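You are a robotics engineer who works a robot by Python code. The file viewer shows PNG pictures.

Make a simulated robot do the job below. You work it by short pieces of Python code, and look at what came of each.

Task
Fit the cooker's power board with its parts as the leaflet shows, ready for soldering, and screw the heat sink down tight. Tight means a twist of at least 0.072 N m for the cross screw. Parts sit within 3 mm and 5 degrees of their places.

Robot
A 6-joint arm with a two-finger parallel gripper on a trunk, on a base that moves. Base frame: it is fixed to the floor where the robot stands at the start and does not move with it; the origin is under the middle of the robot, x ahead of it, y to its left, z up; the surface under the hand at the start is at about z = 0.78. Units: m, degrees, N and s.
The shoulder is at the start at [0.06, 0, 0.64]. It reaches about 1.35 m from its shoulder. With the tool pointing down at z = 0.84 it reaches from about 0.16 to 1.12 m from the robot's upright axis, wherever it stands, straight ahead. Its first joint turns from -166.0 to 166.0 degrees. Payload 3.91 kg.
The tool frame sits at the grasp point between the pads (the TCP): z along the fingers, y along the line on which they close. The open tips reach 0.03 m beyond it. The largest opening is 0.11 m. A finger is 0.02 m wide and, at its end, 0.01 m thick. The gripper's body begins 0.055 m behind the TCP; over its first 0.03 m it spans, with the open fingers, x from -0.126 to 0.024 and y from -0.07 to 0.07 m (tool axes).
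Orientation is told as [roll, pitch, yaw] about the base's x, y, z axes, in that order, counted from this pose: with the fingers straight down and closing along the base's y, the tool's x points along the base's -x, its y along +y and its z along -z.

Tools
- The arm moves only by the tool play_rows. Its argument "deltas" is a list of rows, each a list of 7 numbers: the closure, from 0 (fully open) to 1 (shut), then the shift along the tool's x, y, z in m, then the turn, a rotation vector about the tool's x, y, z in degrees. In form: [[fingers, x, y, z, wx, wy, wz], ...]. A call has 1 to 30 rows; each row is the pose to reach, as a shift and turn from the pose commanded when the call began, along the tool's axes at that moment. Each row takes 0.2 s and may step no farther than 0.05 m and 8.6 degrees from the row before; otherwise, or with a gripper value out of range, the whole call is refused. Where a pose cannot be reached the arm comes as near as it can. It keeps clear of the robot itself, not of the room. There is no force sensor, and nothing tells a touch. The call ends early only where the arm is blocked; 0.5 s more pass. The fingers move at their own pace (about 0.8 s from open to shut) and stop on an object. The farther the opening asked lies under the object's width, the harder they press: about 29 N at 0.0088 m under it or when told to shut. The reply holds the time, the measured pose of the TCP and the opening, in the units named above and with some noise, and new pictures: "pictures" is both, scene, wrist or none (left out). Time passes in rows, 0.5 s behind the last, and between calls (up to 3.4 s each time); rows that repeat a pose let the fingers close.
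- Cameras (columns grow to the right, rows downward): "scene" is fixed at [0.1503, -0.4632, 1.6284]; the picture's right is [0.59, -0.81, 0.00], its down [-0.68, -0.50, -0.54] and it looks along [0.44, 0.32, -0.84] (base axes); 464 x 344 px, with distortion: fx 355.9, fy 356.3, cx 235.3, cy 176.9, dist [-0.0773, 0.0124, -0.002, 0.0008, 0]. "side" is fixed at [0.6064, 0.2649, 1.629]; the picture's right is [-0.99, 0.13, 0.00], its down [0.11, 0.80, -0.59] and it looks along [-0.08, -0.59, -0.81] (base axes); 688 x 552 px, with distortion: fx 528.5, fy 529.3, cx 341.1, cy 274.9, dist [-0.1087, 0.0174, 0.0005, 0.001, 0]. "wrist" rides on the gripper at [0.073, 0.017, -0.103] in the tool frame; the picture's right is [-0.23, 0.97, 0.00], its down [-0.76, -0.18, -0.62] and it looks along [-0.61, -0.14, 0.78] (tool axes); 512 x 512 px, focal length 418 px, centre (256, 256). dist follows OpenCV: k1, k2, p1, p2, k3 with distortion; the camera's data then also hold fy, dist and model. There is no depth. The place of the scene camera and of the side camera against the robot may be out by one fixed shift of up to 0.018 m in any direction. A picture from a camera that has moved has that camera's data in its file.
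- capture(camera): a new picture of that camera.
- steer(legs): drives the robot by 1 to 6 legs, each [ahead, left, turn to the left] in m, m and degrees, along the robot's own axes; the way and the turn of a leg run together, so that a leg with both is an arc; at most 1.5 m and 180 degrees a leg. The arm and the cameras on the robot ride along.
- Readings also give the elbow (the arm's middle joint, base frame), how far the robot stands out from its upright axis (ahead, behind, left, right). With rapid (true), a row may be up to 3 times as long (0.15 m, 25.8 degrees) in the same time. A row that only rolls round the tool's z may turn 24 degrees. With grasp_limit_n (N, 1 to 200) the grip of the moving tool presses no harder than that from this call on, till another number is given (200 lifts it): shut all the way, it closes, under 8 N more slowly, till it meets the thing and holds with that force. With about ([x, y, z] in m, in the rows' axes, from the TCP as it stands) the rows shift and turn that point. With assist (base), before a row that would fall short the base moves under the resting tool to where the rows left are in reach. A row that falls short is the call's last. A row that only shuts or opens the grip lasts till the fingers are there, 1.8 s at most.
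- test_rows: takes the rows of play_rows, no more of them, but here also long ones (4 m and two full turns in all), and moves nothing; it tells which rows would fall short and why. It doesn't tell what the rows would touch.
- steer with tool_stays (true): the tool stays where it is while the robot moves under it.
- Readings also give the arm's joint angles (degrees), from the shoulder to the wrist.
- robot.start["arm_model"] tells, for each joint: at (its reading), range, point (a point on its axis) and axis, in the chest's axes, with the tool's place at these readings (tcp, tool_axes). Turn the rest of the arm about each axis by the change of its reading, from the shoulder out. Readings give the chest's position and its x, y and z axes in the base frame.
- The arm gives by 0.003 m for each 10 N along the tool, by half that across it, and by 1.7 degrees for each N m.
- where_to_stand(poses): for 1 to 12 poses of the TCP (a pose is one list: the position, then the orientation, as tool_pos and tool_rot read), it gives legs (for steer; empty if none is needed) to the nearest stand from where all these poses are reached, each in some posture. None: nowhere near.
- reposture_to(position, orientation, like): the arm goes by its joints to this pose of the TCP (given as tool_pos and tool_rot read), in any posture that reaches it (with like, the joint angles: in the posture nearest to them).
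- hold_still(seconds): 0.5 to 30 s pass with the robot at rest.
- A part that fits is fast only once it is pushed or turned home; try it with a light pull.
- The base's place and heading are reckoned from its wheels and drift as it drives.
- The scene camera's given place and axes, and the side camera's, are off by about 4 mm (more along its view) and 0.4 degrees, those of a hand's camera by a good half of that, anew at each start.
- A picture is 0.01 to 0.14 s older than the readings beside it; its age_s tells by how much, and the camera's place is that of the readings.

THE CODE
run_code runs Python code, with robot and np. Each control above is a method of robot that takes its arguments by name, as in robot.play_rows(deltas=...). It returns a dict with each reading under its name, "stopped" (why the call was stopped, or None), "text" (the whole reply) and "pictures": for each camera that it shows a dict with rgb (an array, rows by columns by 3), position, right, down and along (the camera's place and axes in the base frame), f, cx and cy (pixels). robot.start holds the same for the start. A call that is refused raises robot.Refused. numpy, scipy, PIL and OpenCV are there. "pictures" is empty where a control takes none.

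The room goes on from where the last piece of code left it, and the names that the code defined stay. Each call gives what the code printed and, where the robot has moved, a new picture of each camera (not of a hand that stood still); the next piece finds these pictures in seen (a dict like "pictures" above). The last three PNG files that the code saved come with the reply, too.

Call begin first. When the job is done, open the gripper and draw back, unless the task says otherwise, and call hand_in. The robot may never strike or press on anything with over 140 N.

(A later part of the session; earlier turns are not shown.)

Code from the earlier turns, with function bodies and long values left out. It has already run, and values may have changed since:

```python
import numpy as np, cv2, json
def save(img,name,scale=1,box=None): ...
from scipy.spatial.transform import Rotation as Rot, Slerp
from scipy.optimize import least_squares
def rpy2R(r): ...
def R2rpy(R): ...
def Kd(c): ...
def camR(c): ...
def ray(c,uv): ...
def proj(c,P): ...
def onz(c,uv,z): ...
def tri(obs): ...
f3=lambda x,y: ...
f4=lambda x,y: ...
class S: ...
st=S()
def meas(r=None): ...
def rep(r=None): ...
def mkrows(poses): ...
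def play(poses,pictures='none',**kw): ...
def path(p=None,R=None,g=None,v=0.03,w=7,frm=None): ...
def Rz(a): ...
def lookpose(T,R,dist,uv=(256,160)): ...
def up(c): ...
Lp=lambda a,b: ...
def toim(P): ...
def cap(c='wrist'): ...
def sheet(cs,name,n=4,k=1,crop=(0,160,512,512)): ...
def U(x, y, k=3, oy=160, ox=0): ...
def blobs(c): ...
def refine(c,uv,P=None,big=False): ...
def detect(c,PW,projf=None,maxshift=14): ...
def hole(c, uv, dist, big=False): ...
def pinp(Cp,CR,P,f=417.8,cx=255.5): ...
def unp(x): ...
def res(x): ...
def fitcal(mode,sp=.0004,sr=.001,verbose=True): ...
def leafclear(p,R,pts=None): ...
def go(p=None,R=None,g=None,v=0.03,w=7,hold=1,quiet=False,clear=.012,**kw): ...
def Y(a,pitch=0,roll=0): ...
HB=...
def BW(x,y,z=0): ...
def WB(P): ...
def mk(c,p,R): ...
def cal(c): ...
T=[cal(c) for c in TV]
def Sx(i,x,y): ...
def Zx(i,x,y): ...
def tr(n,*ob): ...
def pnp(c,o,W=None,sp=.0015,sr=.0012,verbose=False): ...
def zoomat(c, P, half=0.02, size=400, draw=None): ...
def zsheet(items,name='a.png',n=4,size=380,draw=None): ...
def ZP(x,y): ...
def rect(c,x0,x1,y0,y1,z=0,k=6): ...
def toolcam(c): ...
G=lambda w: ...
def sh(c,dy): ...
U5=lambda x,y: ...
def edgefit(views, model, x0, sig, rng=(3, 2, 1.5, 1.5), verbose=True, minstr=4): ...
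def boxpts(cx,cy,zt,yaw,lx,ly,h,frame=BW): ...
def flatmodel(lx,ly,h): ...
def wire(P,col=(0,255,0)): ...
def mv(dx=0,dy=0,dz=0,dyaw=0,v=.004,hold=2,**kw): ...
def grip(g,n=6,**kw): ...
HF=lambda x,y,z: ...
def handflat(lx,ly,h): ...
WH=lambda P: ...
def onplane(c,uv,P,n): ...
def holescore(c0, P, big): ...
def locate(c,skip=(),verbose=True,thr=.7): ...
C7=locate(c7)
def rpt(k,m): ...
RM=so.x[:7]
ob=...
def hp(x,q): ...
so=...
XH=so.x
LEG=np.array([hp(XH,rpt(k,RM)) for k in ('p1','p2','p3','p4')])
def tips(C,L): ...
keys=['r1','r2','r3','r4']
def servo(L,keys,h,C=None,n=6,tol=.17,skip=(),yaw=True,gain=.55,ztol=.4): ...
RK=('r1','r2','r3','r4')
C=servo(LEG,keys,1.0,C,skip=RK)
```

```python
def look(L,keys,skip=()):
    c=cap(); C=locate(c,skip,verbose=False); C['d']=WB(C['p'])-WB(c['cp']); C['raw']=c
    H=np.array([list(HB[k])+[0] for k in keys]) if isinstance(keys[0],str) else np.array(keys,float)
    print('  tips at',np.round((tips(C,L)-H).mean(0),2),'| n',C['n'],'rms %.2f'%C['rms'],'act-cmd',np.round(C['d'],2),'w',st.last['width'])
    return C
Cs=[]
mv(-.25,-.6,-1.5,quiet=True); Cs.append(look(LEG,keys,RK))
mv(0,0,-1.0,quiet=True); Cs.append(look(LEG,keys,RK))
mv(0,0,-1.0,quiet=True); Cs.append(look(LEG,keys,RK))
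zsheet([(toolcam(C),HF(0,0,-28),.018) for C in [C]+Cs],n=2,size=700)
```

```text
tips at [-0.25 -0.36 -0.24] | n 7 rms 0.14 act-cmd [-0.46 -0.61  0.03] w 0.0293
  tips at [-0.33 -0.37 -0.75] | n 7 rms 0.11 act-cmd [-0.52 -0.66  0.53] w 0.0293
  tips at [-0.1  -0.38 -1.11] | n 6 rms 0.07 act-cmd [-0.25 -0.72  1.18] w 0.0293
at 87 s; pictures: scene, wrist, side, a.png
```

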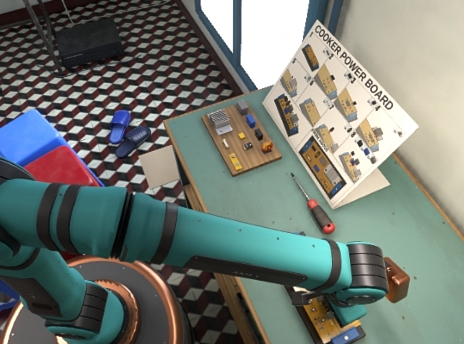

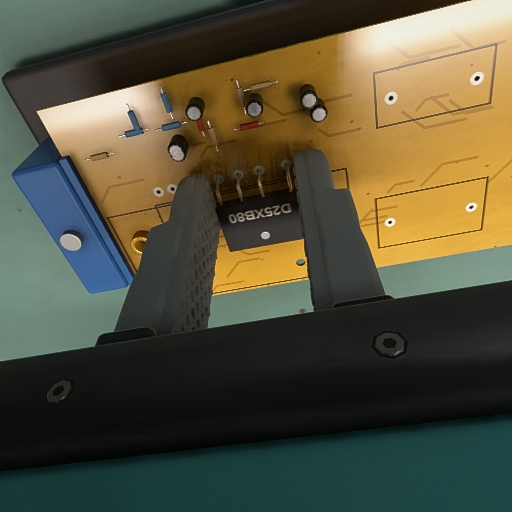

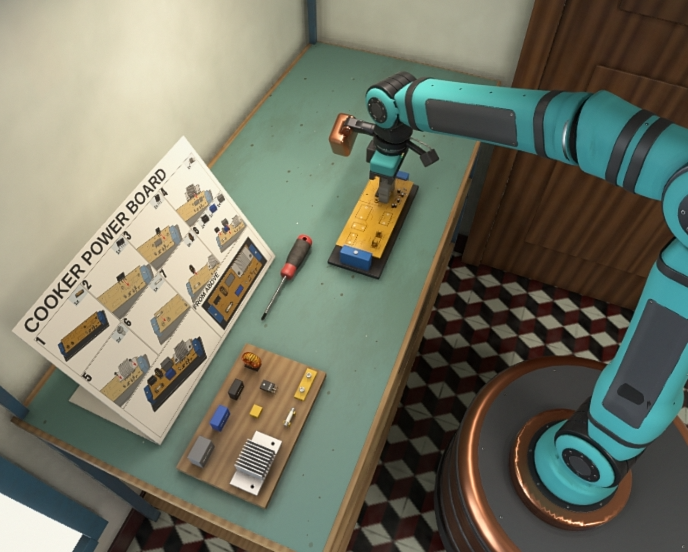

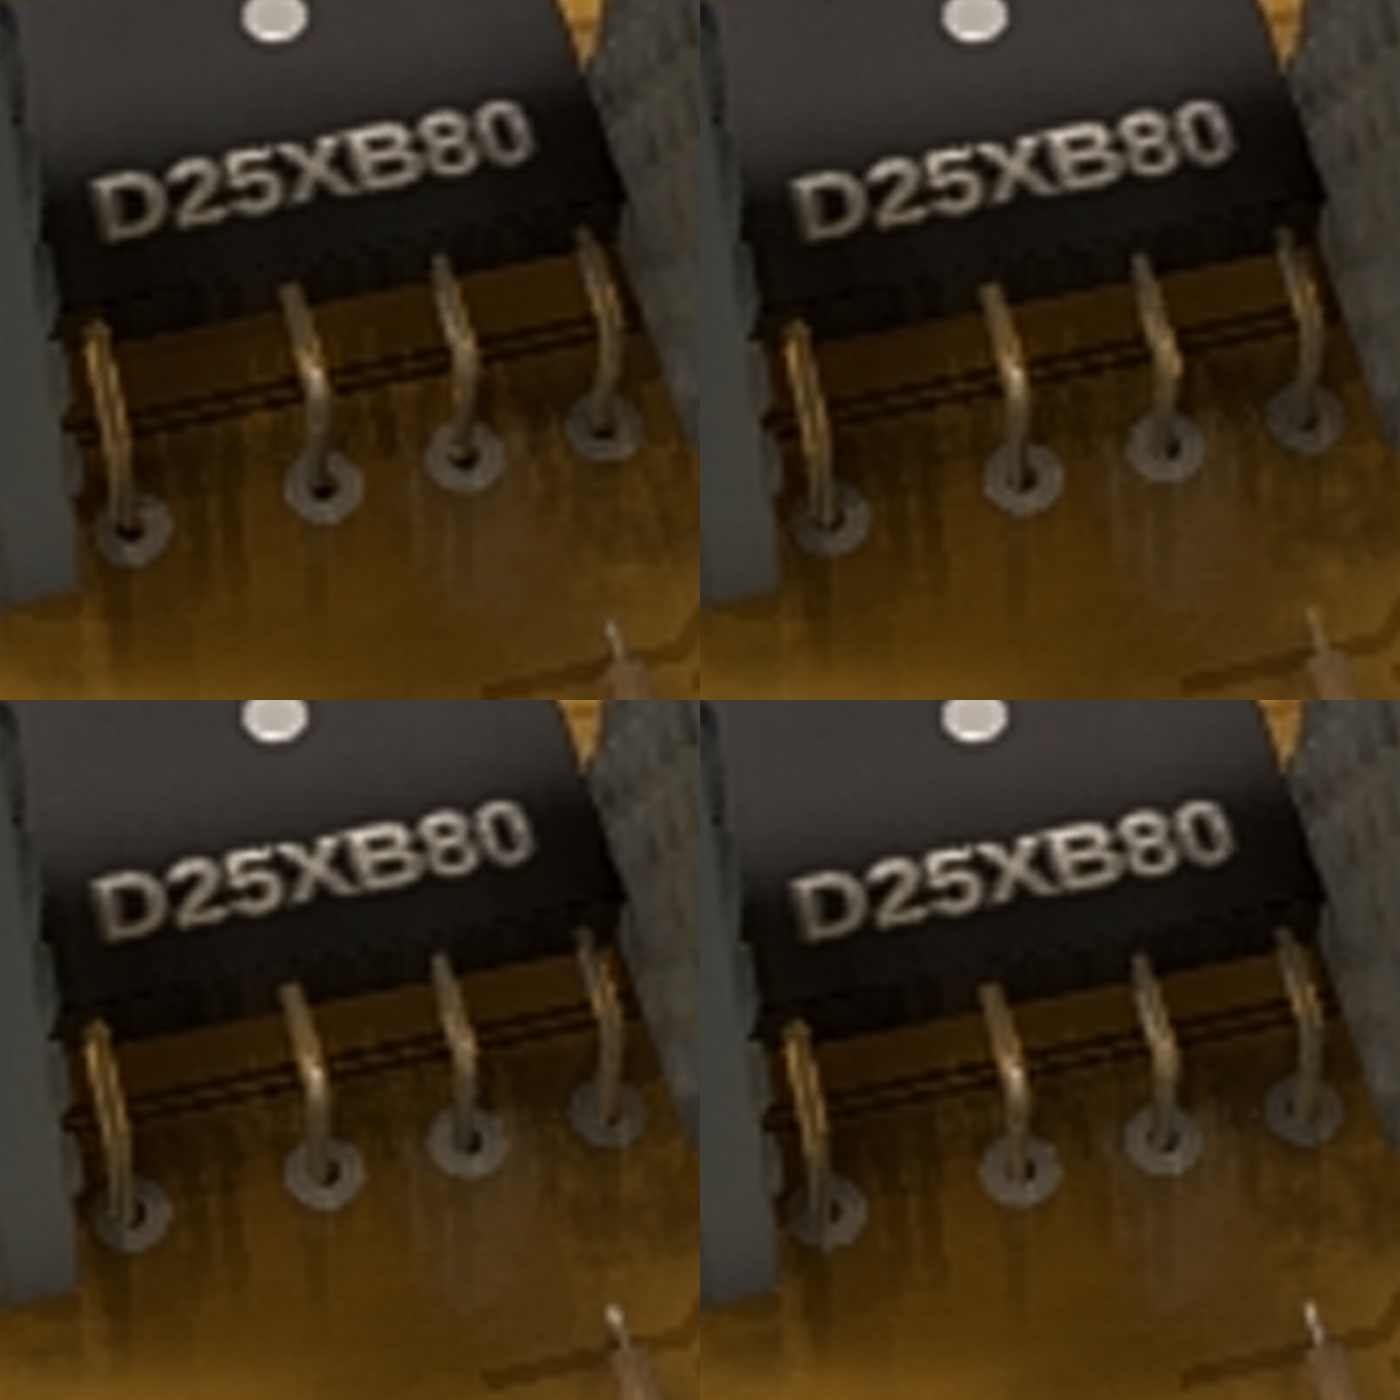

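```python
Cs=[Cs[-1]]
for i in range(2):
    mv(0,0,-.75,quiet=True); Cs.append(look(LEG,keys,RK))
def bright(C,g=1.8):
    D=dict(C); D['rgb']=np.clip(C['rgb'].astype(float)*g,0,255).astype(np.uint8); return D
zsheet([(bright(toolcam(C)),HF(0,0,-28),.018) for C in Cs[::2]],n=2,size=760)
```

```text
tips at [-0.05 -0.37 -1.25] | n 6 rms 0.06 act-cmd [-0.24 -0.67  1.78] w 0.0293
  tips at [-0.11 -0.35 -2.11] | n 6 rms 0.07 act-cmd [-0.33 -0.64  1.66] w 0.0293
at 88 s; pictures: scene, wrist, side, a.png
```

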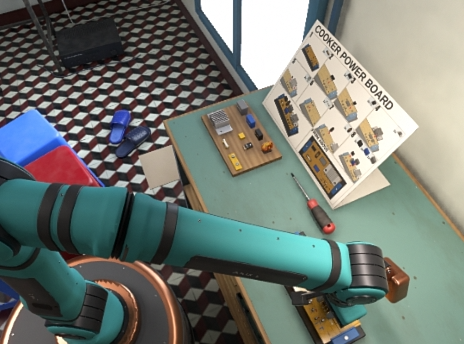

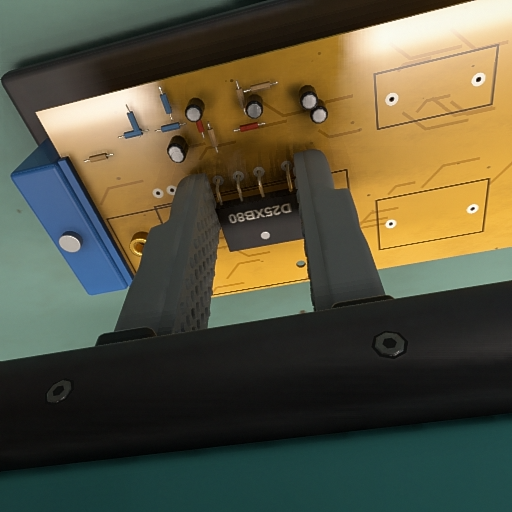

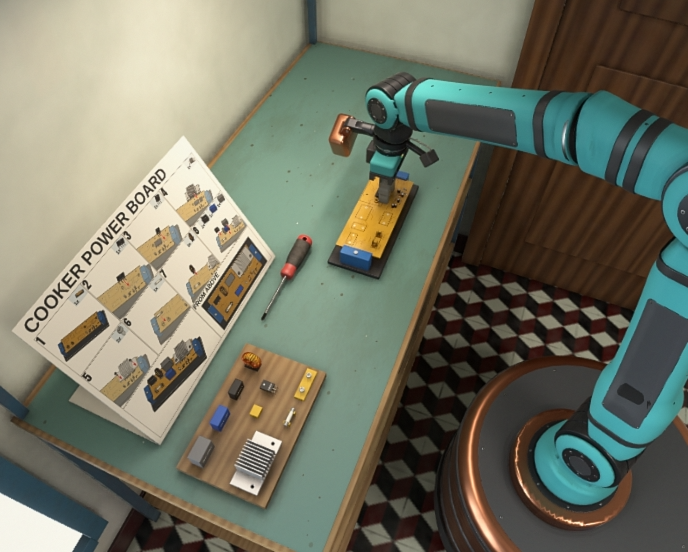

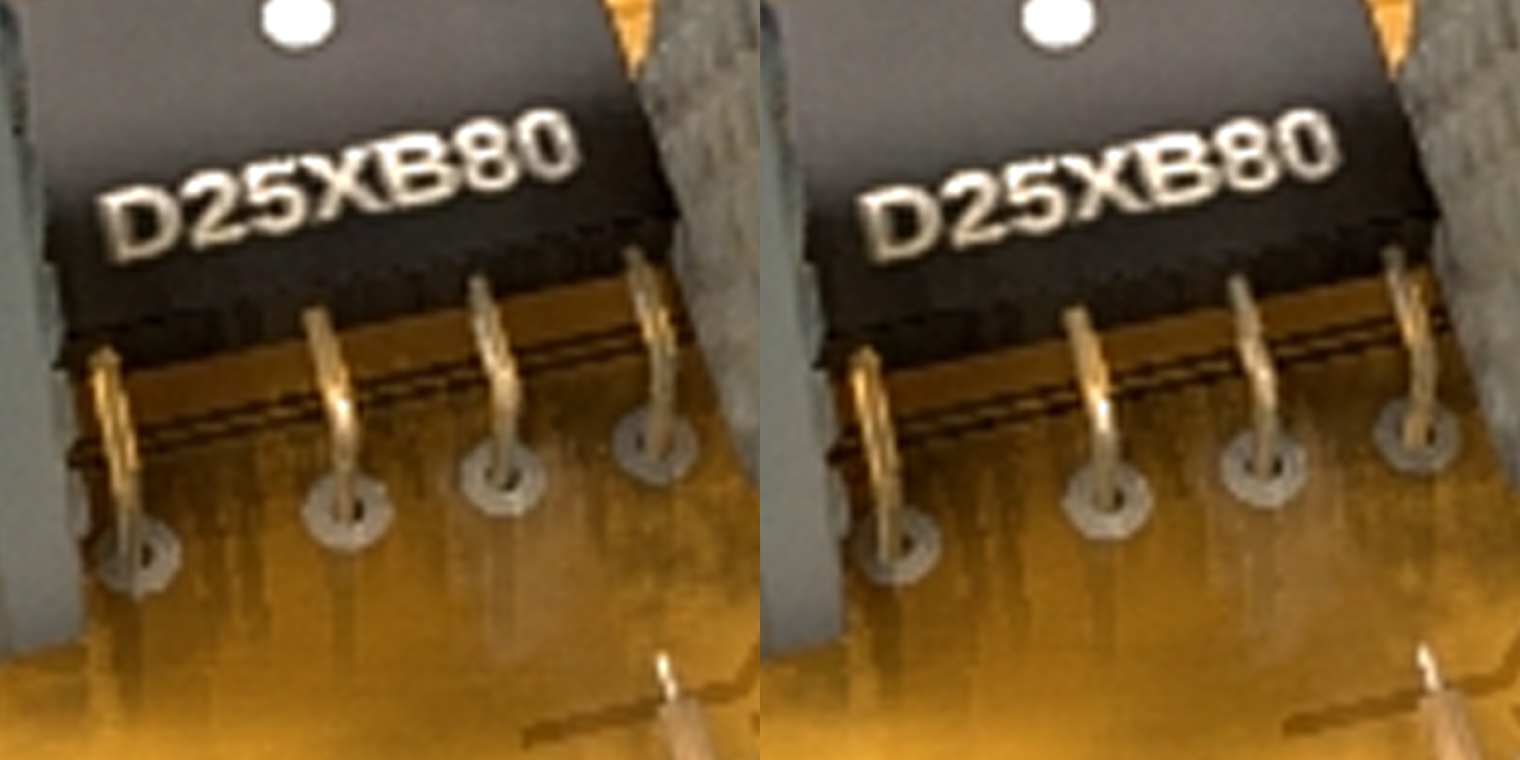

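```python
Cs=[Cs[-1]]
for i in range(3):
    mv(0,-.1,-.8,quiet=True); Cs.append(look(LEG,keys,RK))
zsheet([(bright(toolcam(C)),HF(0,0,-28),.022) for C in Cs[::3]],n=2,size=760)
```

```text
tips at [ 0.06 -0.36 -2.7 ] | n 6 rms 0.04 act-cmd [-0.1  -0.57  1.88] w 0.0293
  tips at [ 0.09 -0.33 -2.99] | n 6 rms 0.06 act-cmd [-0.11 -0.43  2.39] w 0.0293
  tips at [ 0.18 -0.37 -3.21] | n 6 rms 0.06 act-cmd [ 0.04 -0.37  2.97] w 0.0293
at 90 s; pictures: scene, wrist, side, a.png
```

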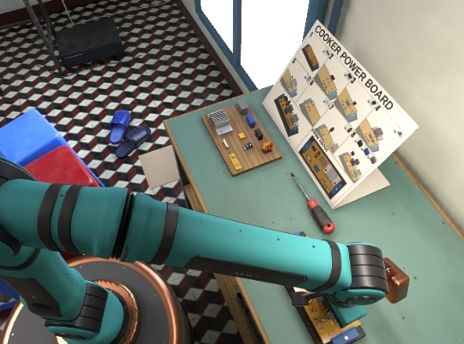

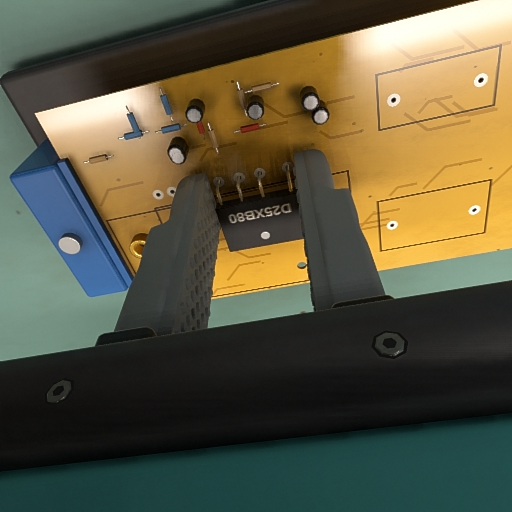

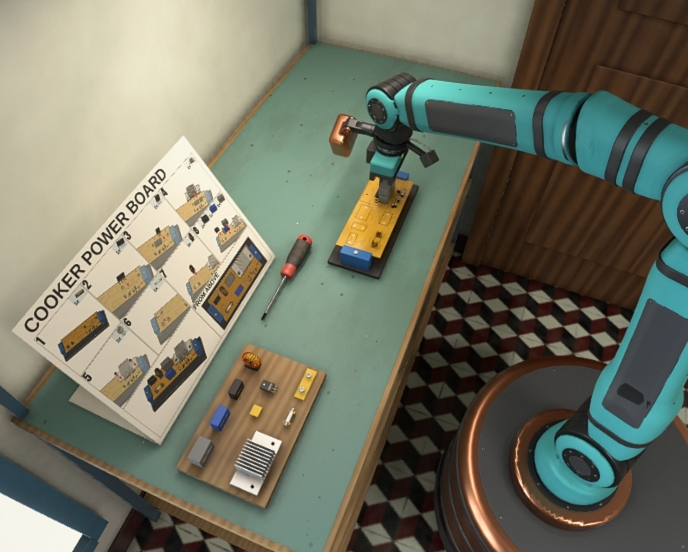

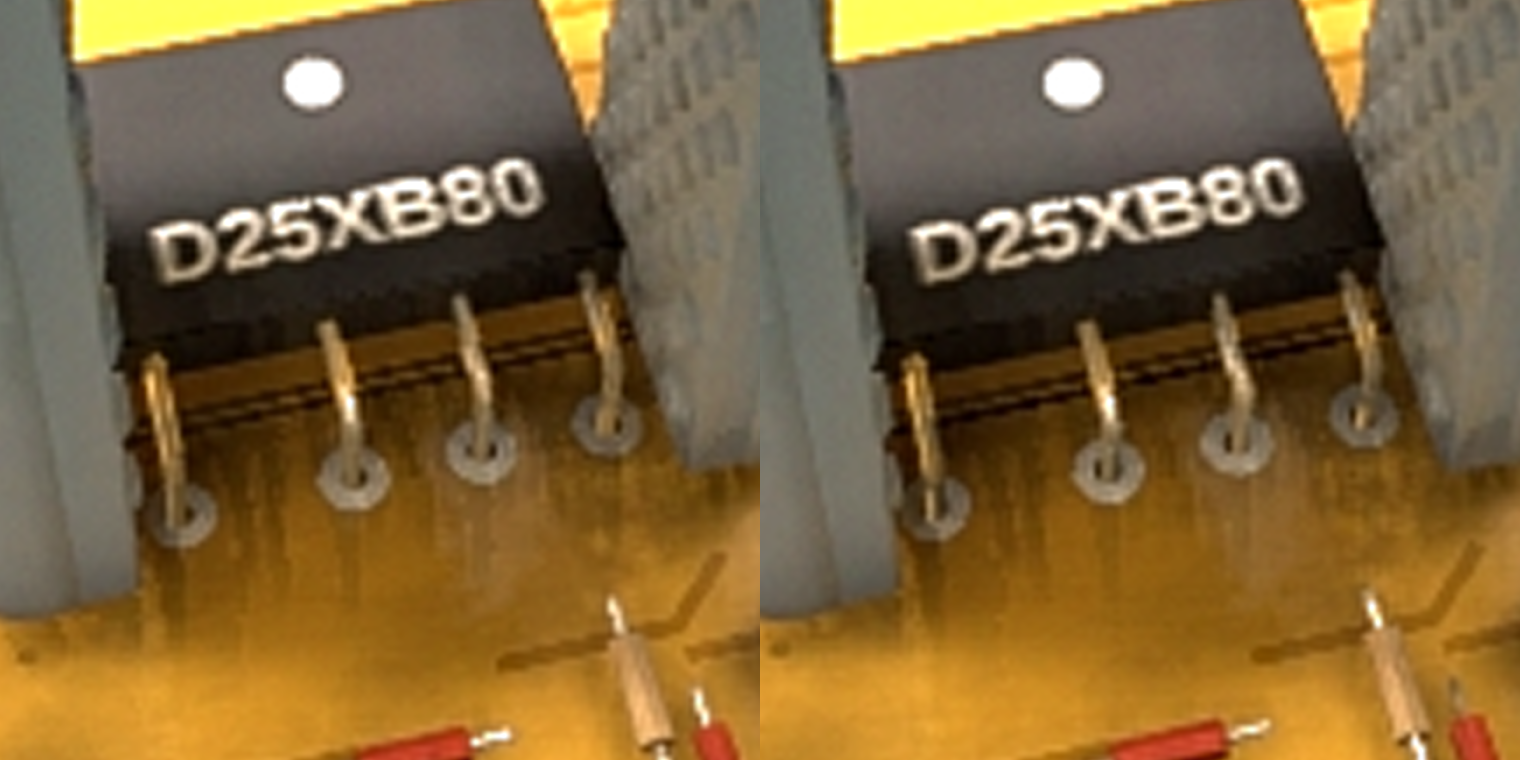

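```python
mv(0,0,1.8,quiet=True); Ca=look(LEG,keys,RK)
grip(G(.036),6); Cb=look(LEG,keys,RK)
mv(0,0,15); Cc=look(LEG,keys,RK)
fin=boxpts(12.5,16,5,0,29.6,19.6,5)
zsheet([(bright(C,1.4),BW(12.5,10,3),.025) for C in (Cb,Cc)],n=2,size=760,draw=wire(fin))
```

```text
tips at [ 0.18 -0.34 -3.24] | n 6 rms 0.08 act-cmd [ 0.02 -0.34  1.14] w 0.0293
t 92.3 pos [ 0.4017 -0.5207  0.8511] rot [-0.1, -0.1, -29.0] w 0.0362 err_mm [-1.5 -0.2  1.6] err_deg [-0.1 -0.   0.2] stop None
  tips at [ 0.95 -0.55 -3.71] | n 6 rms 0.07 act-cmd [ 0.73 -0.7   0.69] w 0.0362
t 93.6 pos [ 0.4033 -0.5214  0.866 ] rot [-0.1, -0.1, -29.0] w 0.0362 err_mm [ 0.1 -0.9  1.5] err_deg [-0.1 -0.   0.2] stop None
  tips at [ 1.17 -1.1  11.68] | n 8 rms 0.08 act-cmd [ 0.94 -1.25  1.08] w 0.0362
at 94 s; pictures: scene, wrist, side, a.png
```

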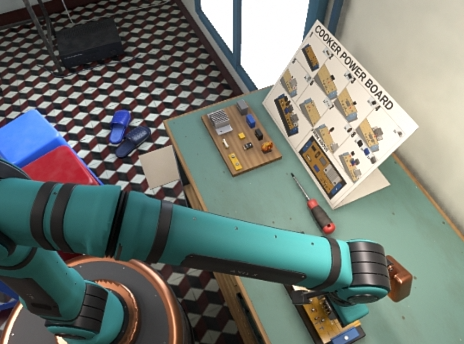

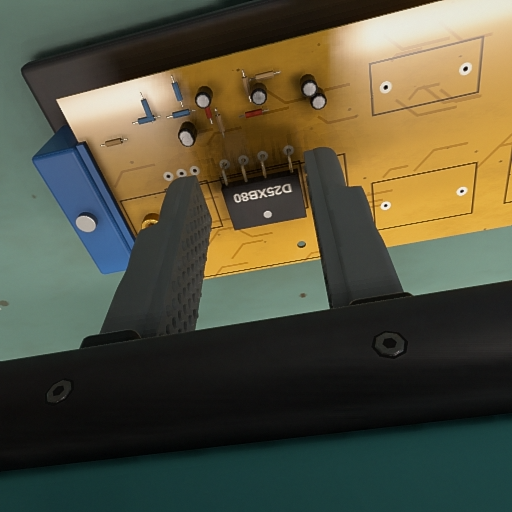

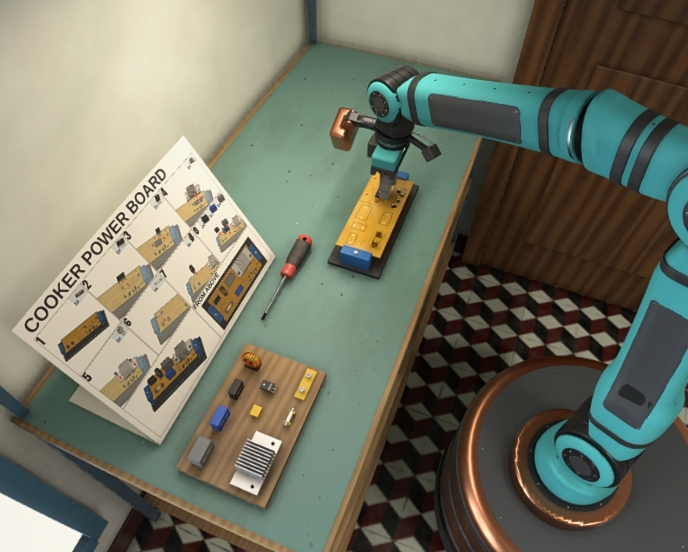

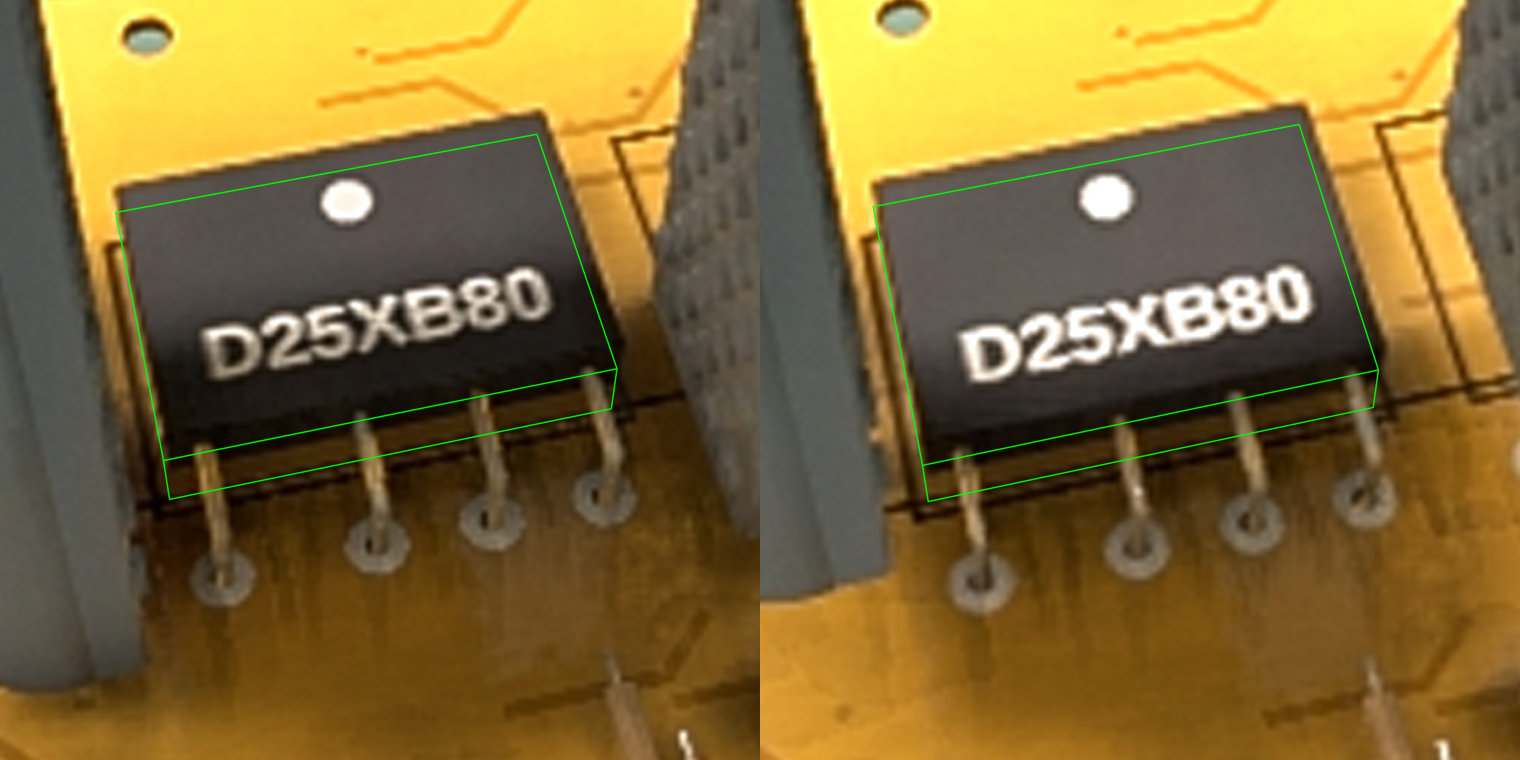

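```python
mv(0,0,5,quiet=True); grip(1.0,6)
def tool_to(x,y,z,**kw): return go(BW(x,y,z),**kw)
def lookt(skip=()):
    c=cap(); C=locate(c,skip,verbose=False); C['d']=WB(C['p'])-WB(c['cp']); C['raw']=c
    print('  tool',np.round(WB(C['p']),2),'| n',C['n'],'rms %.2f'%C['rms'],'act-cmd',np.round(C['d'],2),'w',st.last['width'])
    return C
tool_to(12.5,11,40,v=.005,hold=2); Cs=[lookt(RK)]
for z in (37,35.5,34,32.5,31,29.5):
    tool_to(12.5,11,z,hold=2,quiet=True); Cs.append(lookt(RK))
zsheet([(bright(C,1.4),BW(12.5,10,3),.025) for C in Cs[1:]],n=3,size=500,draw=wire(fin))
```

```text
t 97.1 pos [ 0.4029 -0.5205  0.8692] rot [0.0, 0.2, -29.0] w 0.0 err_mm [-0.3 -0.  -0.3] err_deg [0.1 0.2 0.2] stop None
t 98.2 pos [ 0.4081 -0.5218  0.861 ] rot [0.0, 0.3, -29.0] w 0.0 err_mm [-0.6  1.4 -0.2] err_deg [0.1 0.3 0.2] stop None
  tool [12.04 10.08 40.44] | n 8 rms 0.09 act-cmd [-0.46 -0.92  0.44] w 0.0
  tool [12.04 10.82 37.67] | n 8 rms 0.08 act-cmd [-0.46 -0.18  0.67] w 0.0
  tool [12.46 10.69 36.78] | n 8 rms 0.09 act-cmd [-0.04 -0.31  1.28] w 0.0
  tool [12.41 11.25 36.3 ] | n 8 rms 0.08 act-cmd [-0.09  0.25  2.3 ] w 0.0
  tool [12.34 11.16 36.13] | n 8 rms 0.07 act-cmd [-0.16  0.16  3.63] w 0.0
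  tool [12.32 10.53 33.53] | n 8 rms 0.08 act-cmd [-0.18 -0.47  2.53] w 0.0
  tool [12.37 10.49 33.5 ] | n 8 rms 0.09 act-cmd [-0.13 -0.51  4.  ] w 0.0
at 103 s; pictures: scene, wrist, side, a.png
```

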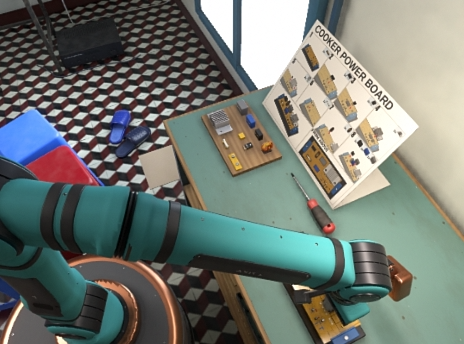

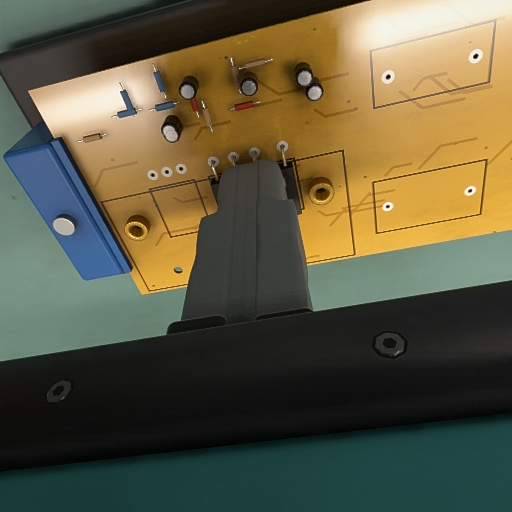

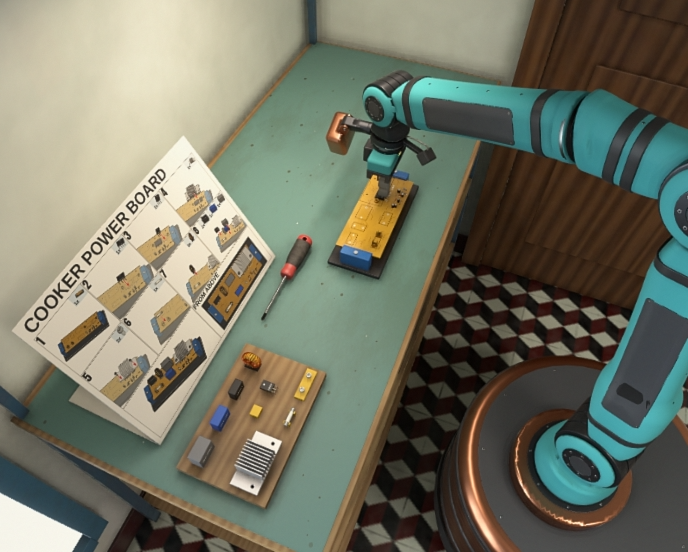

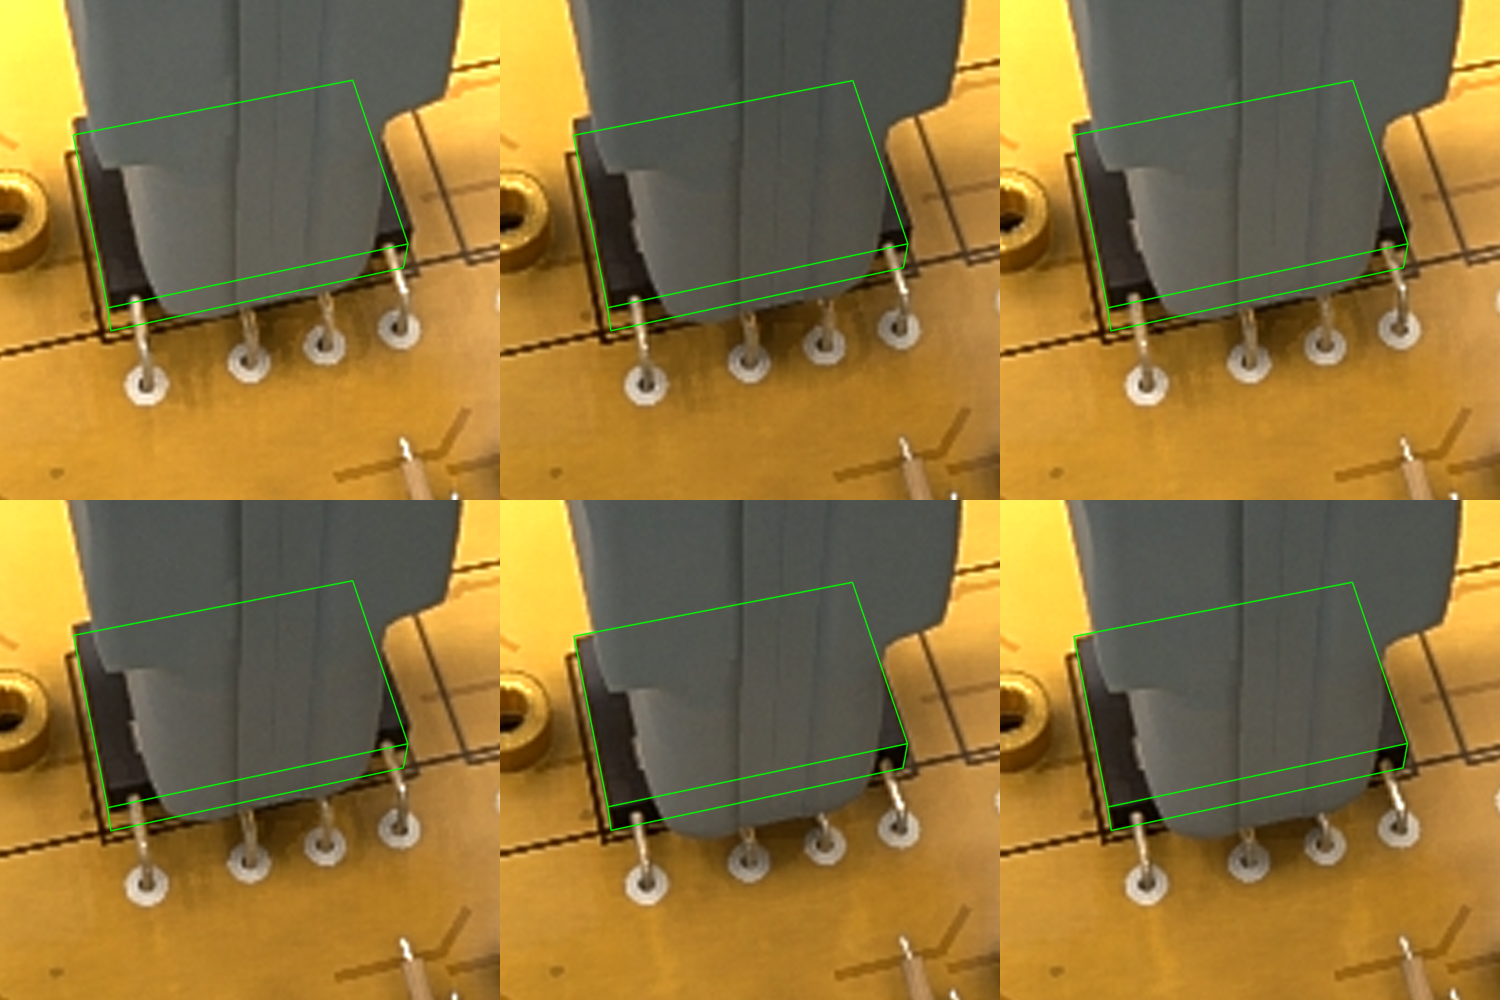

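```python
TIP=.0285
tool_to(12.5,11,45,v=.006); go(BW(12.5,18,60),g=G(.06),hold=3); Cd=lookt(RK)
zsheet([(Cd,BW(12.5,10,3),.025)],name='b.png',n=1,size=760,draw=wire(fin))
tool_to(12.5,18,100)
tool_to(-466.3,49,100,g=G(.026)); tool_to(-466.3,49,35,v=.015,hold=2)
c1=cap(); C1=cal(c1)
zsheet([(C1,BW(-466.3,45,-15),.022)]+[(T[i],BW(-466.3,45,-15),.019) for i in (3,4,5,6,7)],n=3,size=500)
```

```text
t 104.0 pos [ 0.4084 -0.5216  0.8665] rot [0.0, 0.4, -29.0] w 0.0 err_mm [-0.3  1.6  0.3] err_deg [0.2 0.3 0.2] stop None
t 105.0 pos [ 0.4154 -0.5255  0.8807] rot [0.0, 0.3, -29.1] w 0.0599 err_mm [ 0.6  1.1 -0.5] err_deg [0.1 0.3 0.1] stop None
  tool [12.   17.53 59.99] | n 7 rms 0.08 act-cmd [-0.5  -0.47 -0.01] w 0.0599
t 105.9 pos [ 0.4163 -0.5258  0.9214] rot [0.0, 0.3, -29.1] w 0.0599 err_mm [1.5 0.8 0.2] err_deg [0.1 0.3 0.1] stop None
t 109.6 pos [ 0.6761 -0.1231  0.9224] rot [-0.1, -0.1, -29.2] w 0.0256 err_mm [0.3 0.8 1.2] err_deg [-0.1 -0.   0. ] stop None
t 111.1 pos [ 0.6755 -0.1234  0.8579] rot [0.2, -0.1, -29.2] w 0.0256 err_mm [-0.3  0.5  1.7] err_deg [ 0.1 -0.2  0. ] stop None
at 111 s; pictures: scene, wrist, side, b.png, a.png
```

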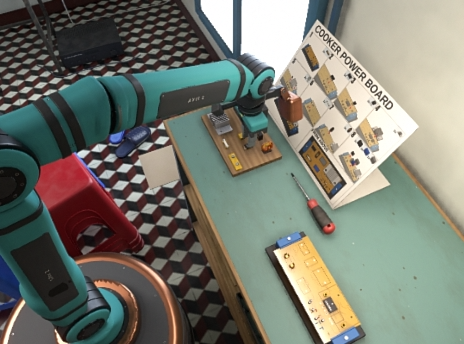

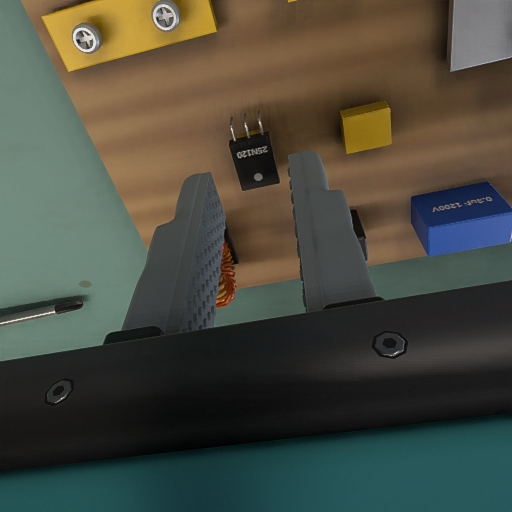

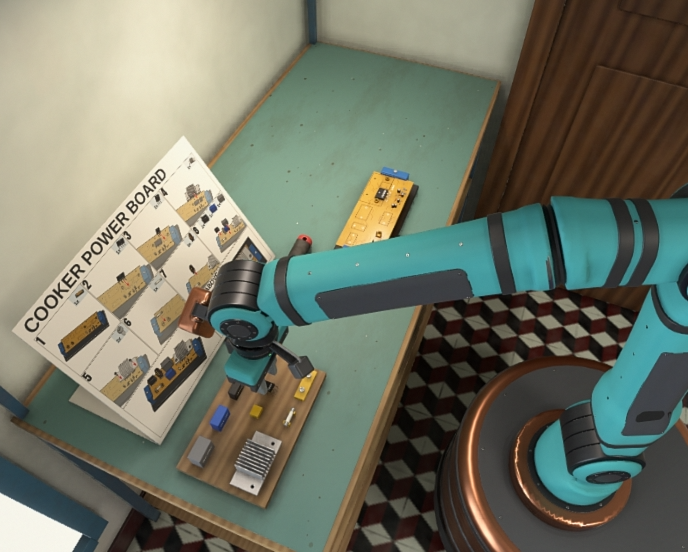

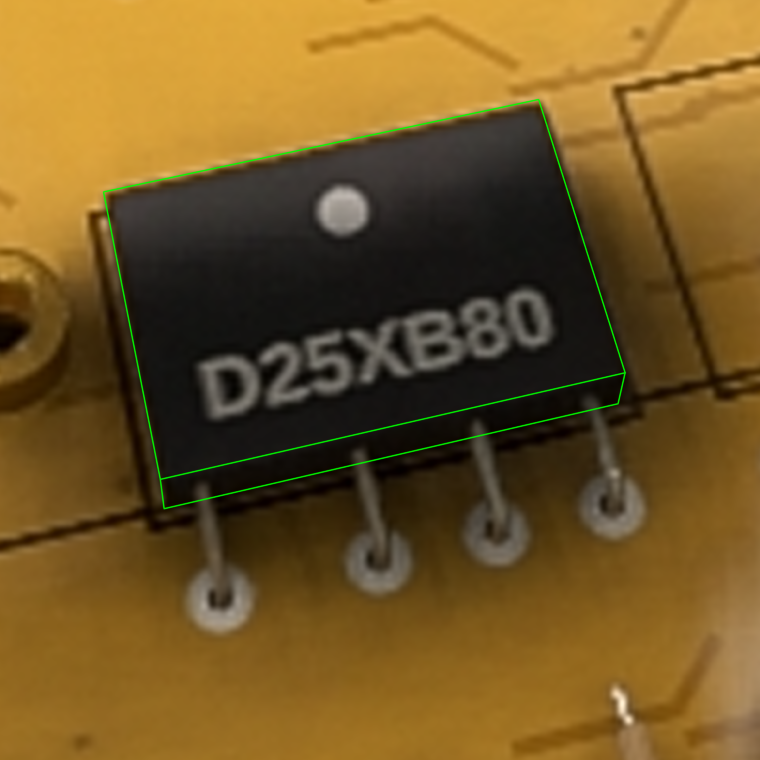

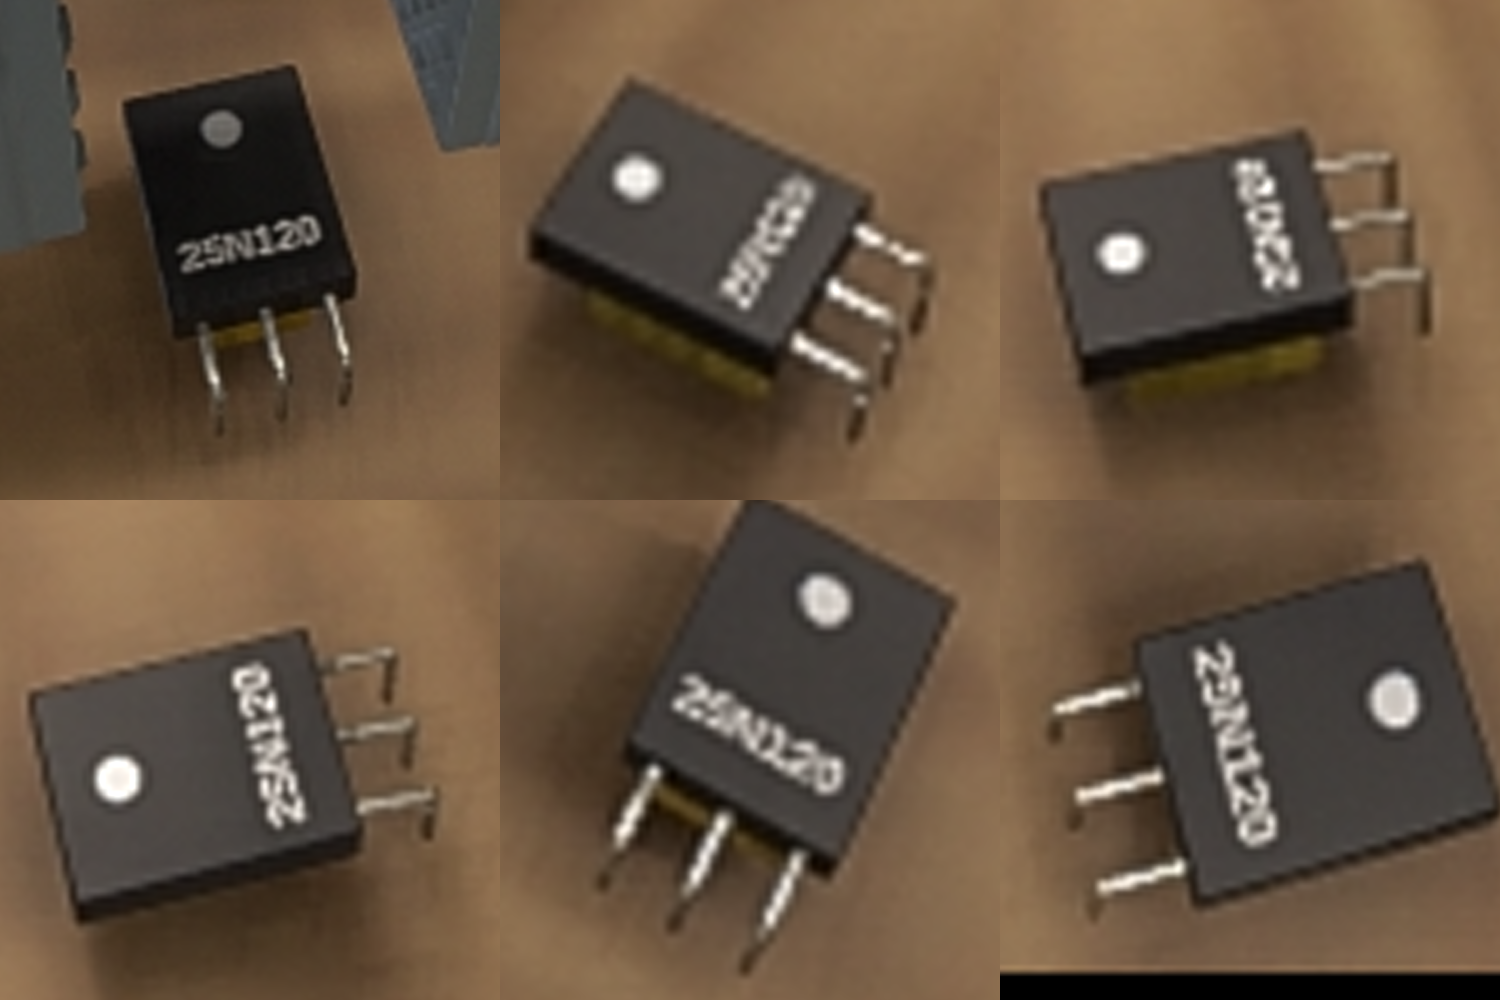

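```python
K=[dict(BL=(123,102),BR=(294,64),FLb=(174,338),FRb=(353,293),e1=(217,394),e2=(283,377),e3=(348,360),p1=(217,436),p2=(281,419),p3=(345,404),dot=(222,129)),
dict(BR=(629,77),FR=(874,196),FL=(780,347),BL=(531,230),BLb=(531,259),FLb=(775,378),e3=(929,265),e2=(898,320),e1=(865,380),p3=(917,332),p2=(886,387),p1=(852,442),dot=(637,178)),
dict(BR=(1039,185),FR=(1305,128),FL=(1353,293),BL=(1080,353),BLb=(1084,386),FLb=(1352,326),e3=(1392,159),e2=(1408,216),e1=(1424,275),p1=(1425,336),dot=(1122,253)),
dict(BR=(29,694),FR=(305,627),FL=(362,827),BL=(76,897),BLb=(81,923),FLb=(359,853),e3=(393,653),e2=(412,721),e1=(432,793),p3=(388,702),p2=(407,768),p1=(427,839),dot=(117,779)),
dict(BR=(958,601),FR=(836,853),FL=(630,743),e1=(613,843),e2=(685,888),e3=(759,930),p1=(601,890),p2=(672,932),p3=(744,973),dot=(825,601)),
dict(FL=(1137,640),BL=(1423,559),FR=(1193,903),e1=(1056,711),e2=(1078,799),e3=(1099,890),p1=(1055,743),p2=(1075,830),p3=(1094,916),dot=(1394,700))]
KO=[[(k,)+ZP(*v) for k,v in d.items()] for d in K]
def tpt(k,m):
    w,d,h,ly,ez,pz,dy=m[:7]
    if k=='dot': return np.array([0,dy,0])
    if k[0] in 'ep': return np.array([(int(k[1])-2)*5.45,ly,ez if k[0]=='e' else pz])
    return np.array([w/2*(1 if k[1]=='R' else -1),d/2*(1 if k[0]=='B' else -1),-h if len(k)==3 else 0])
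def f(x):
    r=[]
    for i,ob in enumerate(KO):
        for k,c,uv in ob: r.append((proj(c,BW(*(tpt(k,x[:7])+x[7+3*i:10+3*i])))-uv)/.25)
    X=x[7:].reshape(-1,3)
    return np.r_[np.ravel(r),(X-X.mean(0)).ravel()/.6]
so=least_squares(f,np.r_[16,21,5,-16.5,-2.3,-12,5,np.tile([-466,50,-12],6)]); print(so.x[:7],so.x[7:].reshape(-1,3),so.fun.std()); TM=so.x[:7]
xt=so.x[7:10]; print(xt-WB(C1['p']),WB(st.p))
xs=edgefit([Cd],lambda x,v:flatmodel(x[4],x[5],5)(x,v),[12.5,16,5,0,29.6,19.6],[1,1,.01,1,1,1])
```

```text
[ 15.5234  20.4591   4.2685 -16.3401  -2.4089 -11.8578   5.5313] [[-466.4077   49.6217  -11.7633]
 [-466.8478   48.9188  -11.748 ]
 [-466.6055   49.1591  -11.5745]
 [-467.3616   49.4051  -11.5862]
 [-466.0605   50.3182  -11.3768]
 [-466.1368   49.2463  -11.6403]] 1.0863435519470266
[  0.061    0.8817 -47.6133] [-466.3   49.    35. ]
fit [12.64 16.77  5.    0.15 29.86 17.82] n 67 rms 0.20
at 111 s; pictures: none, as the robot has not moved
```

```python
mv(0,-3,-12,v=.006); mv(0,0,-10.6)
c4=cap()
grip(G(.006),8,grasp_limit_n=15); c5=cap()
mv(0,0,15); mv(0,-10,40,v=.015); c6=cap()
zsheet([(bright(toolcam(c),1.3),HF(0,-2,-28),.019) for c in (c4,c6)],n=2,size=760)
```

```text
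t 112.2 pos [ 0.6724 -0.1221  0.8458] rot [0.2, -0.2, -29.2] w 0.0256 err_mm [-0.8  0.4  1.6] err_deg [ 0.1 -0.3  0. ] stop None
t 113.3 pos [ 0.6737 -0.1218  0.8348] rot [0.2, -0.1, -29.2] w 0.0256 err_mm [0.5 0.7 1.2] err_deg [ 0.1 -0.2  0. ] stop None
t 115.7 pos [ 0.6734 -0.1217  0.8352] rot [0.2, 0.0, -29.2] w 0.0152 err_mm [0.2 0.8 1.6] err_deg [ 0.2 -0.1  0. ] stop None
t 117.0 pos [ 0.6727 -0.122   0.8494] rot [0.1, 0.0, -29.2] w 0.0152 err_mm [-0.5  0.5  0.8] err_deg [ 0.1 -0.   0. ] stop None
t 118.2 pos [ 0.6652 -0.1181  0.8878] rot [0.1, 0.0, -29.2] w 0.0152 err_mm [ 0.8 -0.5 -0.8] err_deg [ 0.1 -0.   0. ] stop None
at 118 s; pictures: scene, wrist, side, a.png
```

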